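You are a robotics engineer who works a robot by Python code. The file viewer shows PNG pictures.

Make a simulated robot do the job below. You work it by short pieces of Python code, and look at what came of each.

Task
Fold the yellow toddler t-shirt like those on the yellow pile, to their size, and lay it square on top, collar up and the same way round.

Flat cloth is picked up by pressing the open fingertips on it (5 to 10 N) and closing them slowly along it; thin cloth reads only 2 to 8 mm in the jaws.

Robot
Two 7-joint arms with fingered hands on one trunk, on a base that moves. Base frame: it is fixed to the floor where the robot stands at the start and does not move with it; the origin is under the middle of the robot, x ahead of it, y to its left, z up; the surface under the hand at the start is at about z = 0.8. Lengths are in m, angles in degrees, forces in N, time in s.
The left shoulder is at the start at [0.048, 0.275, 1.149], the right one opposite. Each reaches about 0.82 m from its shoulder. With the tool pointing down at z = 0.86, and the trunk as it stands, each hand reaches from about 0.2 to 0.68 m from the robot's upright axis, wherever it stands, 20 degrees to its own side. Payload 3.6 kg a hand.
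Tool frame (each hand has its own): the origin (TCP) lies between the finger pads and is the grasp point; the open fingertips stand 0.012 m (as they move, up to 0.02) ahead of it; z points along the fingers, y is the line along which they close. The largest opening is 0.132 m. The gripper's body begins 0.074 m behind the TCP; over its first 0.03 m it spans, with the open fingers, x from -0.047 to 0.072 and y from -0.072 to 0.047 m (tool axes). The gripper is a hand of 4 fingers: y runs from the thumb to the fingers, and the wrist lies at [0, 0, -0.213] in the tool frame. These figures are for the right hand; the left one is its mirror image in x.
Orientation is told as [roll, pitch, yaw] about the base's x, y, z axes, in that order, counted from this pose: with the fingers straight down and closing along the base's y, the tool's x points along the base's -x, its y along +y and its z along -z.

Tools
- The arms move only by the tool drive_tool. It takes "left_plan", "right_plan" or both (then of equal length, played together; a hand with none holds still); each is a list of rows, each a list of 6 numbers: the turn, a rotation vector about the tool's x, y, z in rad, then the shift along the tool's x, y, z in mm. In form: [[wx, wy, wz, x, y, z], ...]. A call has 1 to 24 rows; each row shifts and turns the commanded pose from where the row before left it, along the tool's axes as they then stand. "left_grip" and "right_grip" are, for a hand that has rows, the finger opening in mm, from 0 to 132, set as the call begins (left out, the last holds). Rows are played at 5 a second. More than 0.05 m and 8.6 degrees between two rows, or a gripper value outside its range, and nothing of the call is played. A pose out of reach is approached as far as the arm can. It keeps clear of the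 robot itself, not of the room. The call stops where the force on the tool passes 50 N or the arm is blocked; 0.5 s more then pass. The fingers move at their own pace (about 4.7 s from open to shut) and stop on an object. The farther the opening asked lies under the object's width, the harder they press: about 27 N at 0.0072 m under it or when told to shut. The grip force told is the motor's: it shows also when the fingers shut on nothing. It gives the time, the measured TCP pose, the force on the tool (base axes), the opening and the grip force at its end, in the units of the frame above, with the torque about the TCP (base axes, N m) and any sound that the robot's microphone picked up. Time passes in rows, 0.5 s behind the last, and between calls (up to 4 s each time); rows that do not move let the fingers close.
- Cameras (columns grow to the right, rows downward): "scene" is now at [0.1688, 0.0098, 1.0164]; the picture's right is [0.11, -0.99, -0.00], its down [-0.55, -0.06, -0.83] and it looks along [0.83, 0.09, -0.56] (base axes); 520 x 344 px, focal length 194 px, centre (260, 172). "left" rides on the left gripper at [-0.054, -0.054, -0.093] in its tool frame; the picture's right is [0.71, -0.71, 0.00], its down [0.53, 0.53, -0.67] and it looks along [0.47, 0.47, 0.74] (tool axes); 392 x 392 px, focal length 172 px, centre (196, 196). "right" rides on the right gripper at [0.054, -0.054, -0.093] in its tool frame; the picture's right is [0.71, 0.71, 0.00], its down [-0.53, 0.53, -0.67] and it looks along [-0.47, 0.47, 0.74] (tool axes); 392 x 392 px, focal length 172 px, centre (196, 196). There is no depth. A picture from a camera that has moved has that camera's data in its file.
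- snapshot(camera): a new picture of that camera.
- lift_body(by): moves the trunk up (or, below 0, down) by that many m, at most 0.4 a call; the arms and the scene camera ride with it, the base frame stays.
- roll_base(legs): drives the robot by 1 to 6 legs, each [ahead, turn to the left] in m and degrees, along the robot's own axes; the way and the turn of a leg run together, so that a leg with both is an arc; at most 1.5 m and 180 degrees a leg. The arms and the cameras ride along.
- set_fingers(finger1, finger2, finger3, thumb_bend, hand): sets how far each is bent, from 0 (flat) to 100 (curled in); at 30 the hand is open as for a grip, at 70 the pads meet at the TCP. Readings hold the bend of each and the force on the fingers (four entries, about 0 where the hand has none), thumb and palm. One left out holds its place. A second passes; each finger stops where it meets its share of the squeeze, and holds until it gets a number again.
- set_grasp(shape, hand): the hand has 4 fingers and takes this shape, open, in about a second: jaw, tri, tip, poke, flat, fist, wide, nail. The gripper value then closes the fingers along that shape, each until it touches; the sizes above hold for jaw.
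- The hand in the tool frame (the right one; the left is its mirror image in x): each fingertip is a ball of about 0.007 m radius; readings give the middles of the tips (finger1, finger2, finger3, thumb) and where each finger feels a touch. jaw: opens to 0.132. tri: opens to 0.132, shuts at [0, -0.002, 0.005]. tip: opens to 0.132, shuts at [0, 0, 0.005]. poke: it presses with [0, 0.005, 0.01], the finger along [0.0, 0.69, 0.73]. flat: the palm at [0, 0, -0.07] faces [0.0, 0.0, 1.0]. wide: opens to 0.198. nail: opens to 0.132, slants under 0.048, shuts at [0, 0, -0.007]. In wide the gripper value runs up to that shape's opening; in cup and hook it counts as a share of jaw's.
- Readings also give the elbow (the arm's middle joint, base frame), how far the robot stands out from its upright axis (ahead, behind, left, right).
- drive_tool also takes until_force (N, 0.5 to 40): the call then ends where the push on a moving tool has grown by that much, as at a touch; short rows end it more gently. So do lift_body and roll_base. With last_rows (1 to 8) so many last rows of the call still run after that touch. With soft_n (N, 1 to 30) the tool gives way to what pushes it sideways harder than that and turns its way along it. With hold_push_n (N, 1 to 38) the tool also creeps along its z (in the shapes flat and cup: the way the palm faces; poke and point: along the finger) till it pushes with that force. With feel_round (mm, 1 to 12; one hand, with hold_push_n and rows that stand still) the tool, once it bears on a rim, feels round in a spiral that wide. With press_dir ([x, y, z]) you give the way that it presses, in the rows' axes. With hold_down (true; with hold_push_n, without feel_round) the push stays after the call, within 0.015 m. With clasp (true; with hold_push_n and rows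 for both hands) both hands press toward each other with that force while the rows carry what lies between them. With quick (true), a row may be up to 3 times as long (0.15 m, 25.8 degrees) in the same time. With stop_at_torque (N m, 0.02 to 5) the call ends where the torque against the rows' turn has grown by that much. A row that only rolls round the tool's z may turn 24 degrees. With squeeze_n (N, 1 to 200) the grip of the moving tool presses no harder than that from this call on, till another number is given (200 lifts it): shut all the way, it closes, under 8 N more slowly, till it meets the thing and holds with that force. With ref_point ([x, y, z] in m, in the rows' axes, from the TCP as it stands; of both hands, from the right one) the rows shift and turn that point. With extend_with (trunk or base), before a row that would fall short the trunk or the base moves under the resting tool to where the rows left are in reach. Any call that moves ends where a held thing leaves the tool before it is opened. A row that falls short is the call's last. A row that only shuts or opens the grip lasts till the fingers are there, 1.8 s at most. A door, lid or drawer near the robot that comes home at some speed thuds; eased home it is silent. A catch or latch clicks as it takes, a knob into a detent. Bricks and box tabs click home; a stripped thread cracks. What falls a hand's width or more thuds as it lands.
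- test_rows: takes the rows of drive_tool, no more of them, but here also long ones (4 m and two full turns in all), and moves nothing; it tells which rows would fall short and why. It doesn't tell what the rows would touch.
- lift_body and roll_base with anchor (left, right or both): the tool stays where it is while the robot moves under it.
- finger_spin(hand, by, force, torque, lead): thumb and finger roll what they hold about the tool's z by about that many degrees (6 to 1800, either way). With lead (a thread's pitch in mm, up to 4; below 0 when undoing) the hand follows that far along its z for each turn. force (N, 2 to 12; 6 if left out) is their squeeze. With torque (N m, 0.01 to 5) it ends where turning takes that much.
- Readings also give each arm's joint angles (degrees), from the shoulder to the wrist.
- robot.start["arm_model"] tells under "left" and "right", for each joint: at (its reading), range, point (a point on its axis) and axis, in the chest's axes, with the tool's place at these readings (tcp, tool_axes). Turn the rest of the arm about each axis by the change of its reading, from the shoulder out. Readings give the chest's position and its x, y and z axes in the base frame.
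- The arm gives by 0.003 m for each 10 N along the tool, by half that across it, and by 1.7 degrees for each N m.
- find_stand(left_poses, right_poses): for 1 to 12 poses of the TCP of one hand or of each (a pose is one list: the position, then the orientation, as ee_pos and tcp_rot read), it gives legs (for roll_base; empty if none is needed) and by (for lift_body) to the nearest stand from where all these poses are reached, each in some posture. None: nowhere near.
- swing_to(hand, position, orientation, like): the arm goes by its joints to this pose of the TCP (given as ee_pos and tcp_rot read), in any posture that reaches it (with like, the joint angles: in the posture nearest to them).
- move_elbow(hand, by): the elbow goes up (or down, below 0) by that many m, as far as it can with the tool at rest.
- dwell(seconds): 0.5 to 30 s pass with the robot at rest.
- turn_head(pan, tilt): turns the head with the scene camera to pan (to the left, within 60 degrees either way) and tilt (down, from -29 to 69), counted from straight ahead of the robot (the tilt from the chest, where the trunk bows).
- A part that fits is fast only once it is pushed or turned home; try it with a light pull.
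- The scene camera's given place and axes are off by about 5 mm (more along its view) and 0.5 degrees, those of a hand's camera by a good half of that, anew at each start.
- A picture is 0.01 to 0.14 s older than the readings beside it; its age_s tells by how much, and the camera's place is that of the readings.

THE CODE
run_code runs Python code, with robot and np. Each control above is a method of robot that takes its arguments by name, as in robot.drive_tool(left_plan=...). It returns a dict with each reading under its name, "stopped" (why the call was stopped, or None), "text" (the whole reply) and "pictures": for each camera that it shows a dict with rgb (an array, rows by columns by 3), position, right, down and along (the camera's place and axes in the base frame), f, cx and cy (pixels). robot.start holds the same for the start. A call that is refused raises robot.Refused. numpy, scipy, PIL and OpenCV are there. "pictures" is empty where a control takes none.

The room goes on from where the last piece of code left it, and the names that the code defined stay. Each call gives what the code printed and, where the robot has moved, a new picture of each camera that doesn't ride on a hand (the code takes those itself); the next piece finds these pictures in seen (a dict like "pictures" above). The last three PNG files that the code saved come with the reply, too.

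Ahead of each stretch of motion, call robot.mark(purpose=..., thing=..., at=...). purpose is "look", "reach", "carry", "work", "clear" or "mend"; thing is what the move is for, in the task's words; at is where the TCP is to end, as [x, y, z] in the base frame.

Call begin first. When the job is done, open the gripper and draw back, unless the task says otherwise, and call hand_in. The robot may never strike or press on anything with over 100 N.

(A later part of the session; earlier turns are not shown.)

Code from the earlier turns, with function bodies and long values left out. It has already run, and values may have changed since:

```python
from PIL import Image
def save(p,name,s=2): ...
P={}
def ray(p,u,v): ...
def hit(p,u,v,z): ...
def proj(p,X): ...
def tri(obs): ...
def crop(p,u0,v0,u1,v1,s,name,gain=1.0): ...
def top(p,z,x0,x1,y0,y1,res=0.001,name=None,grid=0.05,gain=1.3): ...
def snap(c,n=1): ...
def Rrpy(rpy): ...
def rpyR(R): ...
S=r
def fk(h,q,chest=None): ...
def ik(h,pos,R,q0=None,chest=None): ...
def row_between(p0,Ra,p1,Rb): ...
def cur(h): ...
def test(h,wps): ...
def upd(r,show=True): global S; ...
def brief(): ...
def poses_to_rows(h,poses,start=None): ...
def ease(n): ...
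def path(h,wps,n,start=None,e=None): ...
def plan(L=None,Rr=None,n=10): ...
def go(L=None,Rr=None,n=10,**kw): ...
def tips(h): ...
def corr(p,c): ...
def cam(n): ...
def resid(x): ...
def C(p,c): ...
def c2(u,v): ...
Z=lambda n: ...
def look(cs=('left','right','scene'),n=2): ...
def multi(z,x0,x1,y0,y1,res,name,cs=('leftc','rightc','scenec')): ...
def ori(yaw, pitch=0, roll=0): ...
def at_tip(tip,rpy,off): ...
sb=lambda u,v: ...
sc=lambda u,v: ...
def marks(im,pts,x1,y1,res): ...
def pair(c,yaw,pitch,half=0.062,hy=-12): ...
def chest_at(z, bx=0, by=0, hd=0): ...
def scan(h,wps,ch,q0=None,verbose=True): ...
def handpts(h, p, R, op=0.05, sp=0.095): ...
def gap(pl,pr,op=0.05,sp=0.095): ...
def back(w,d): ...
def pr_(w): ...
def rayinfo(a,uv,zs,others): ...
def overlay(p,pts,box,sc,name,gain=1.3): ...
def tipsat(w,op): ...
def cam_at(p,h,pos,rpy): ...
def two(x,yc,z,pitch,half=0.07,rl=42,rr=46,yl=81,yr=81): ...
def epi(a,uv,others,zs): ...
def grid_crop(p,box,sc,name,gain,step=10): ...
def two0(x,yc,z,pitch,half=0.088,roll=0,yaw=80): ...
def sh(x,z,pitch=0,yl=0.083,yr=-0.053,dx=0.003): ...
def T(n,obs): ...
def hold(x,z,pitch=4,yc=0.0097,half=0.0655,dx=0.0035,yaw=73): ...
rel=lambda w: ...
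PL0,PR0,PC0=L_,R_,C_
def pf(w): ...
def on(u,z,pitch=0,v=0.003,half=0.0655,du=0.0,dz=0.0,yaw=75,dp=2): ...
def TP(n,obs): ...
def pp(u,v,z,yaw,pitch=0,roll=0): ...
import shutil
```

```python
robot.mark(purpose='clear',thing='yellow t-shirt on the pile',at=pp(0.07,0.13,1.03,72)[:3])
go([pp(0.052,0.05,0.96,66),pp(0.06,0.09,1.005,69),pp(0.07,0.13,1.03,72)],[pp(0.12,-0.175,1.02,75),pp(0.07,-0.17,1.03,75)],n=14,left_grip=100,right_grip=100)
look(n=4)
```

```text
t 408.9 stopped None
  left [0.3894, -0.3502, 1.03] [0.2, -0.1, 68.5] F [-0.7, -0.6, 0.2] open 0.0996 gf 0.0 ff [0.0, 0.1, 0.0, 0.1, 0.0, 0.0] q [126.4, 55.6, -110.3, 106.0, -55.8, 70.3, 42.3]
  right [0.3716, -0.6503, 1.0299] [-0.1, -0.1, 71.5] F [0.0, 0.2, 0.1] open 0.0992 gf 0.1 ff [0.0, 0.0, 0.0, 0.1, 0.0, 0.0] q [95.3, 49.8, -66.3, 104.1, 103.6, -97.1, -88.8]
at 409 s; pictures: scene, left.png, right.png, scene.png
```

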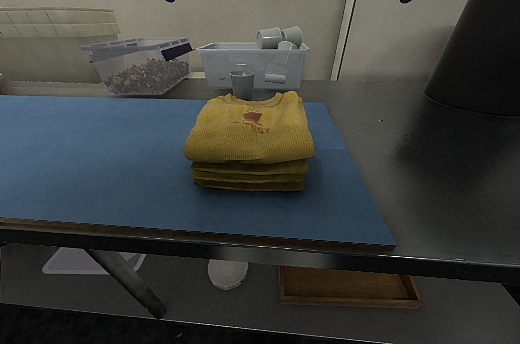

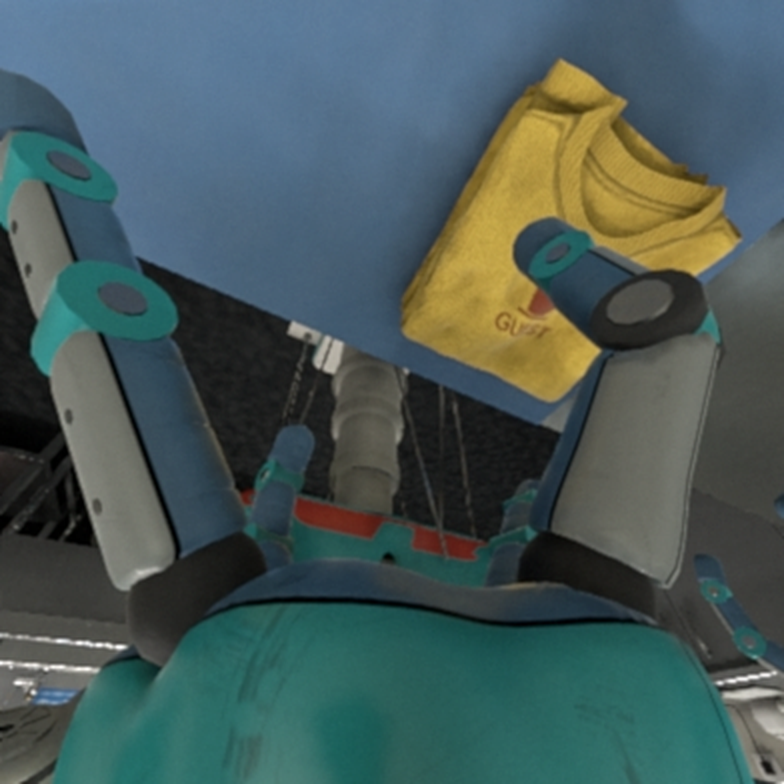

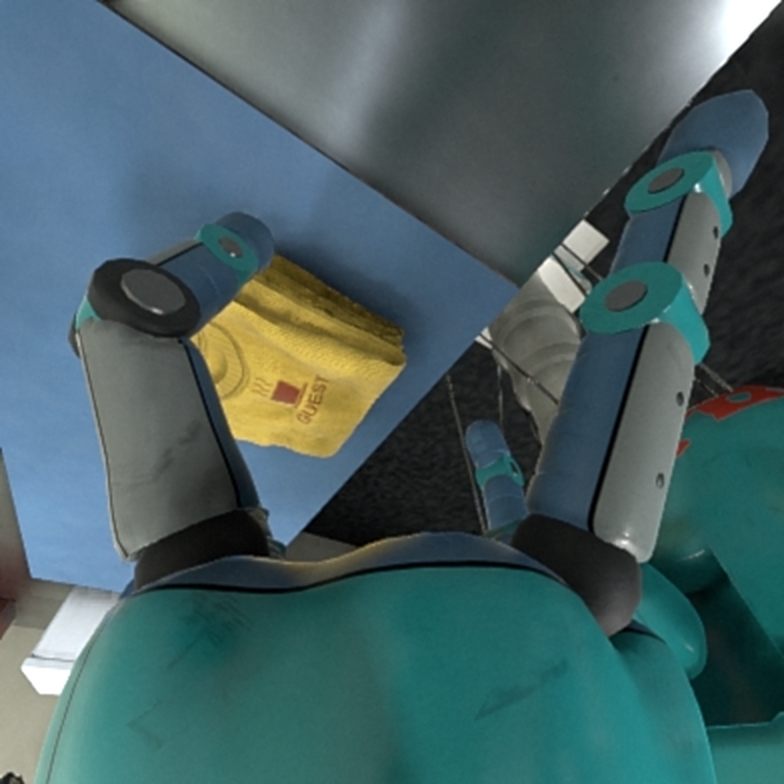

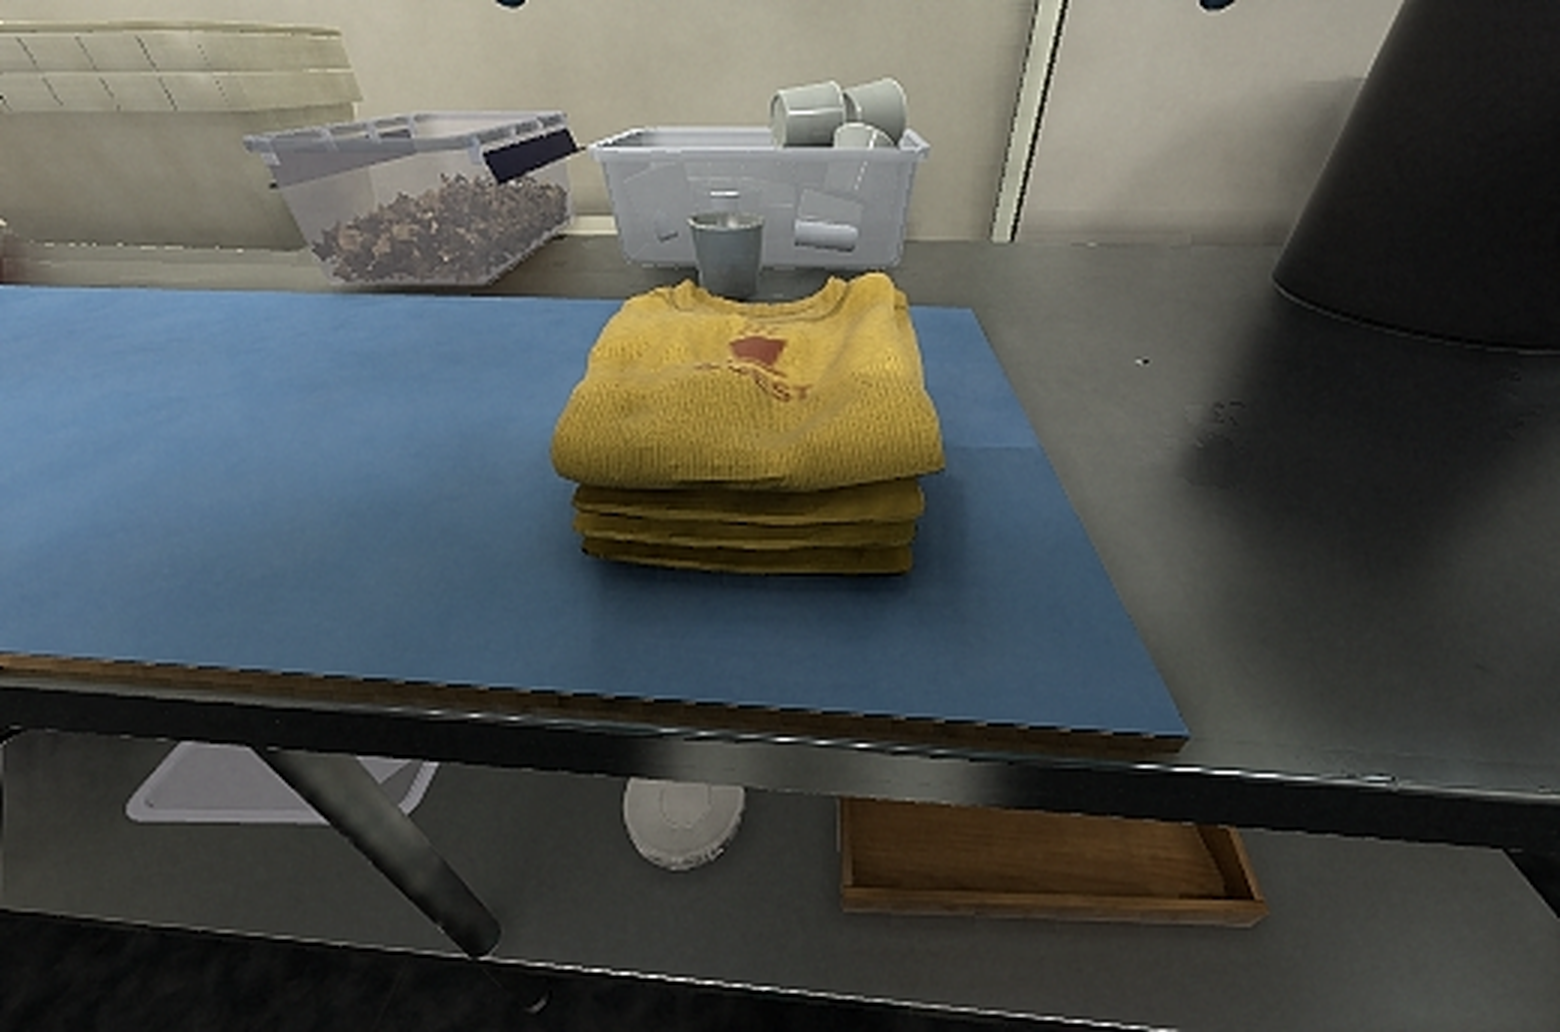

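```python
L_,R_,C_=P['leftc'],P['rightc'],P['scenec']
TP('foldL',[(L_,403/2,330/2),(R_,330/2,457/2),(C_,554/3,457/3)])
TP('foldR',[(L_,552/2,401/2),(R_,406/2,362/2),(C_,944/3,463/3)])
TP('collarL',[(L_,627/2,100/2),(C_,689/3,280/3)])
TP('collarR',[(L_,726/2,187/2),(C_,834/3,276/3)])
TP('shoulderR',[(L_,741/2,238/2),(C_,888/3,276/3)])
TP('cup',[(R_,285/2,393/2),(C_,757/3,349/3)])
TP('G',[(L_,503/2,320/2),(R_,305/2,419/2)])
print('hemL',pf(hit(L_,560/2,59/2,0.872)))
a=top(L_,0.878,0.27,0.55,-0.62,-0.35,0.0005,None,grid=0.02)
b=top(PR0,0.858,0.27,0.55,-0.62,-0.35,0.0005,None,grid=0.02)
Image.fromarray(np.hstack([a,b])).save('t1.png')
crop(C_,170,80,330,200,8,'c3.png',1.7)
```

```text
foldL [ 0.319 -0.392  0.871] pile [0.002 0.084 0.871] [array([0.5, 0.2]), array([ 0. , -0.4]), array([-1.3, -0.2])]
foldR [ 0.308 -0.557  0.876] pile [ 0.    -0.081  0.876] [array([ 0.3, -0.1]), array([-0.1,  0.5]), array([0.4, 0.5])]
collarL [ 0.498 -0.43   0.893] pile [0.183 0.056 0.893] [array([-1.7, -0.2]), array([ 0.7, -0.5])]
collarR [ 0.494 -0.52   0.894] pile [ 0.184 -0.033  0.894] [array([3.1, 1. ]), array([-1.3,  1.2])]
shoulderR [ 0.478 -0.552  0.898] pile [ 0.17  -0.066  0.898] [array([2.6, 1.1]), array([-1.2,  1.3])]
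cup [ 0.395 -0.479  0.887] pile [0.083 0.002 0.887] [array([-0.6,  0.9]), array([0.9, 1. ])]
G [ 0.367 -0.454  0.885] pile [0.053 0.025 0.885] [array([ 0.3, -0.4]), array([0.3, 0.2])]
hemL [0.183 0.089 0.872]
at 409 s; pictures: t1.png, c3.png
```

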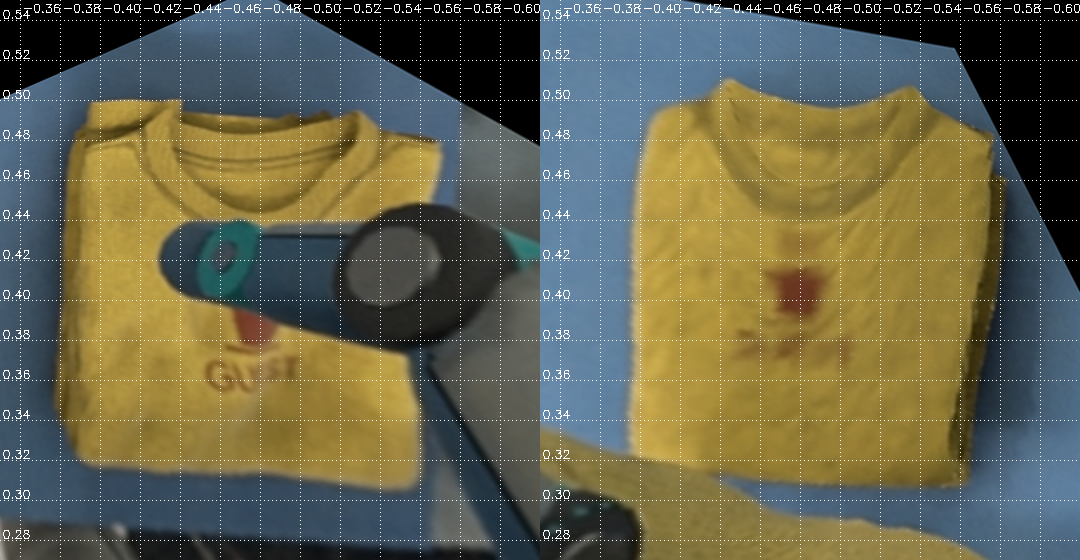

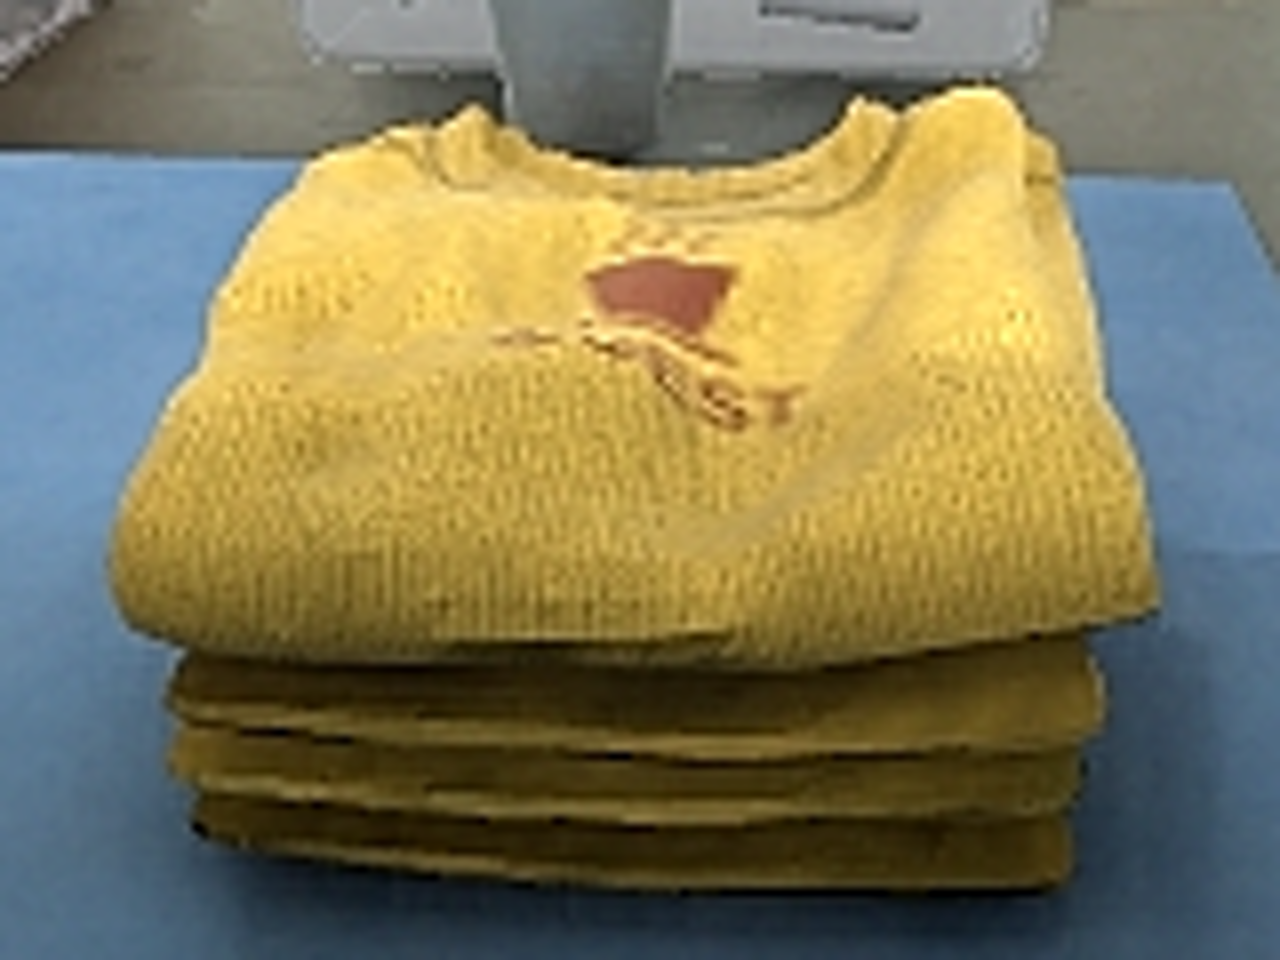

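Request:
hand_in()

```text
Handed in.
```

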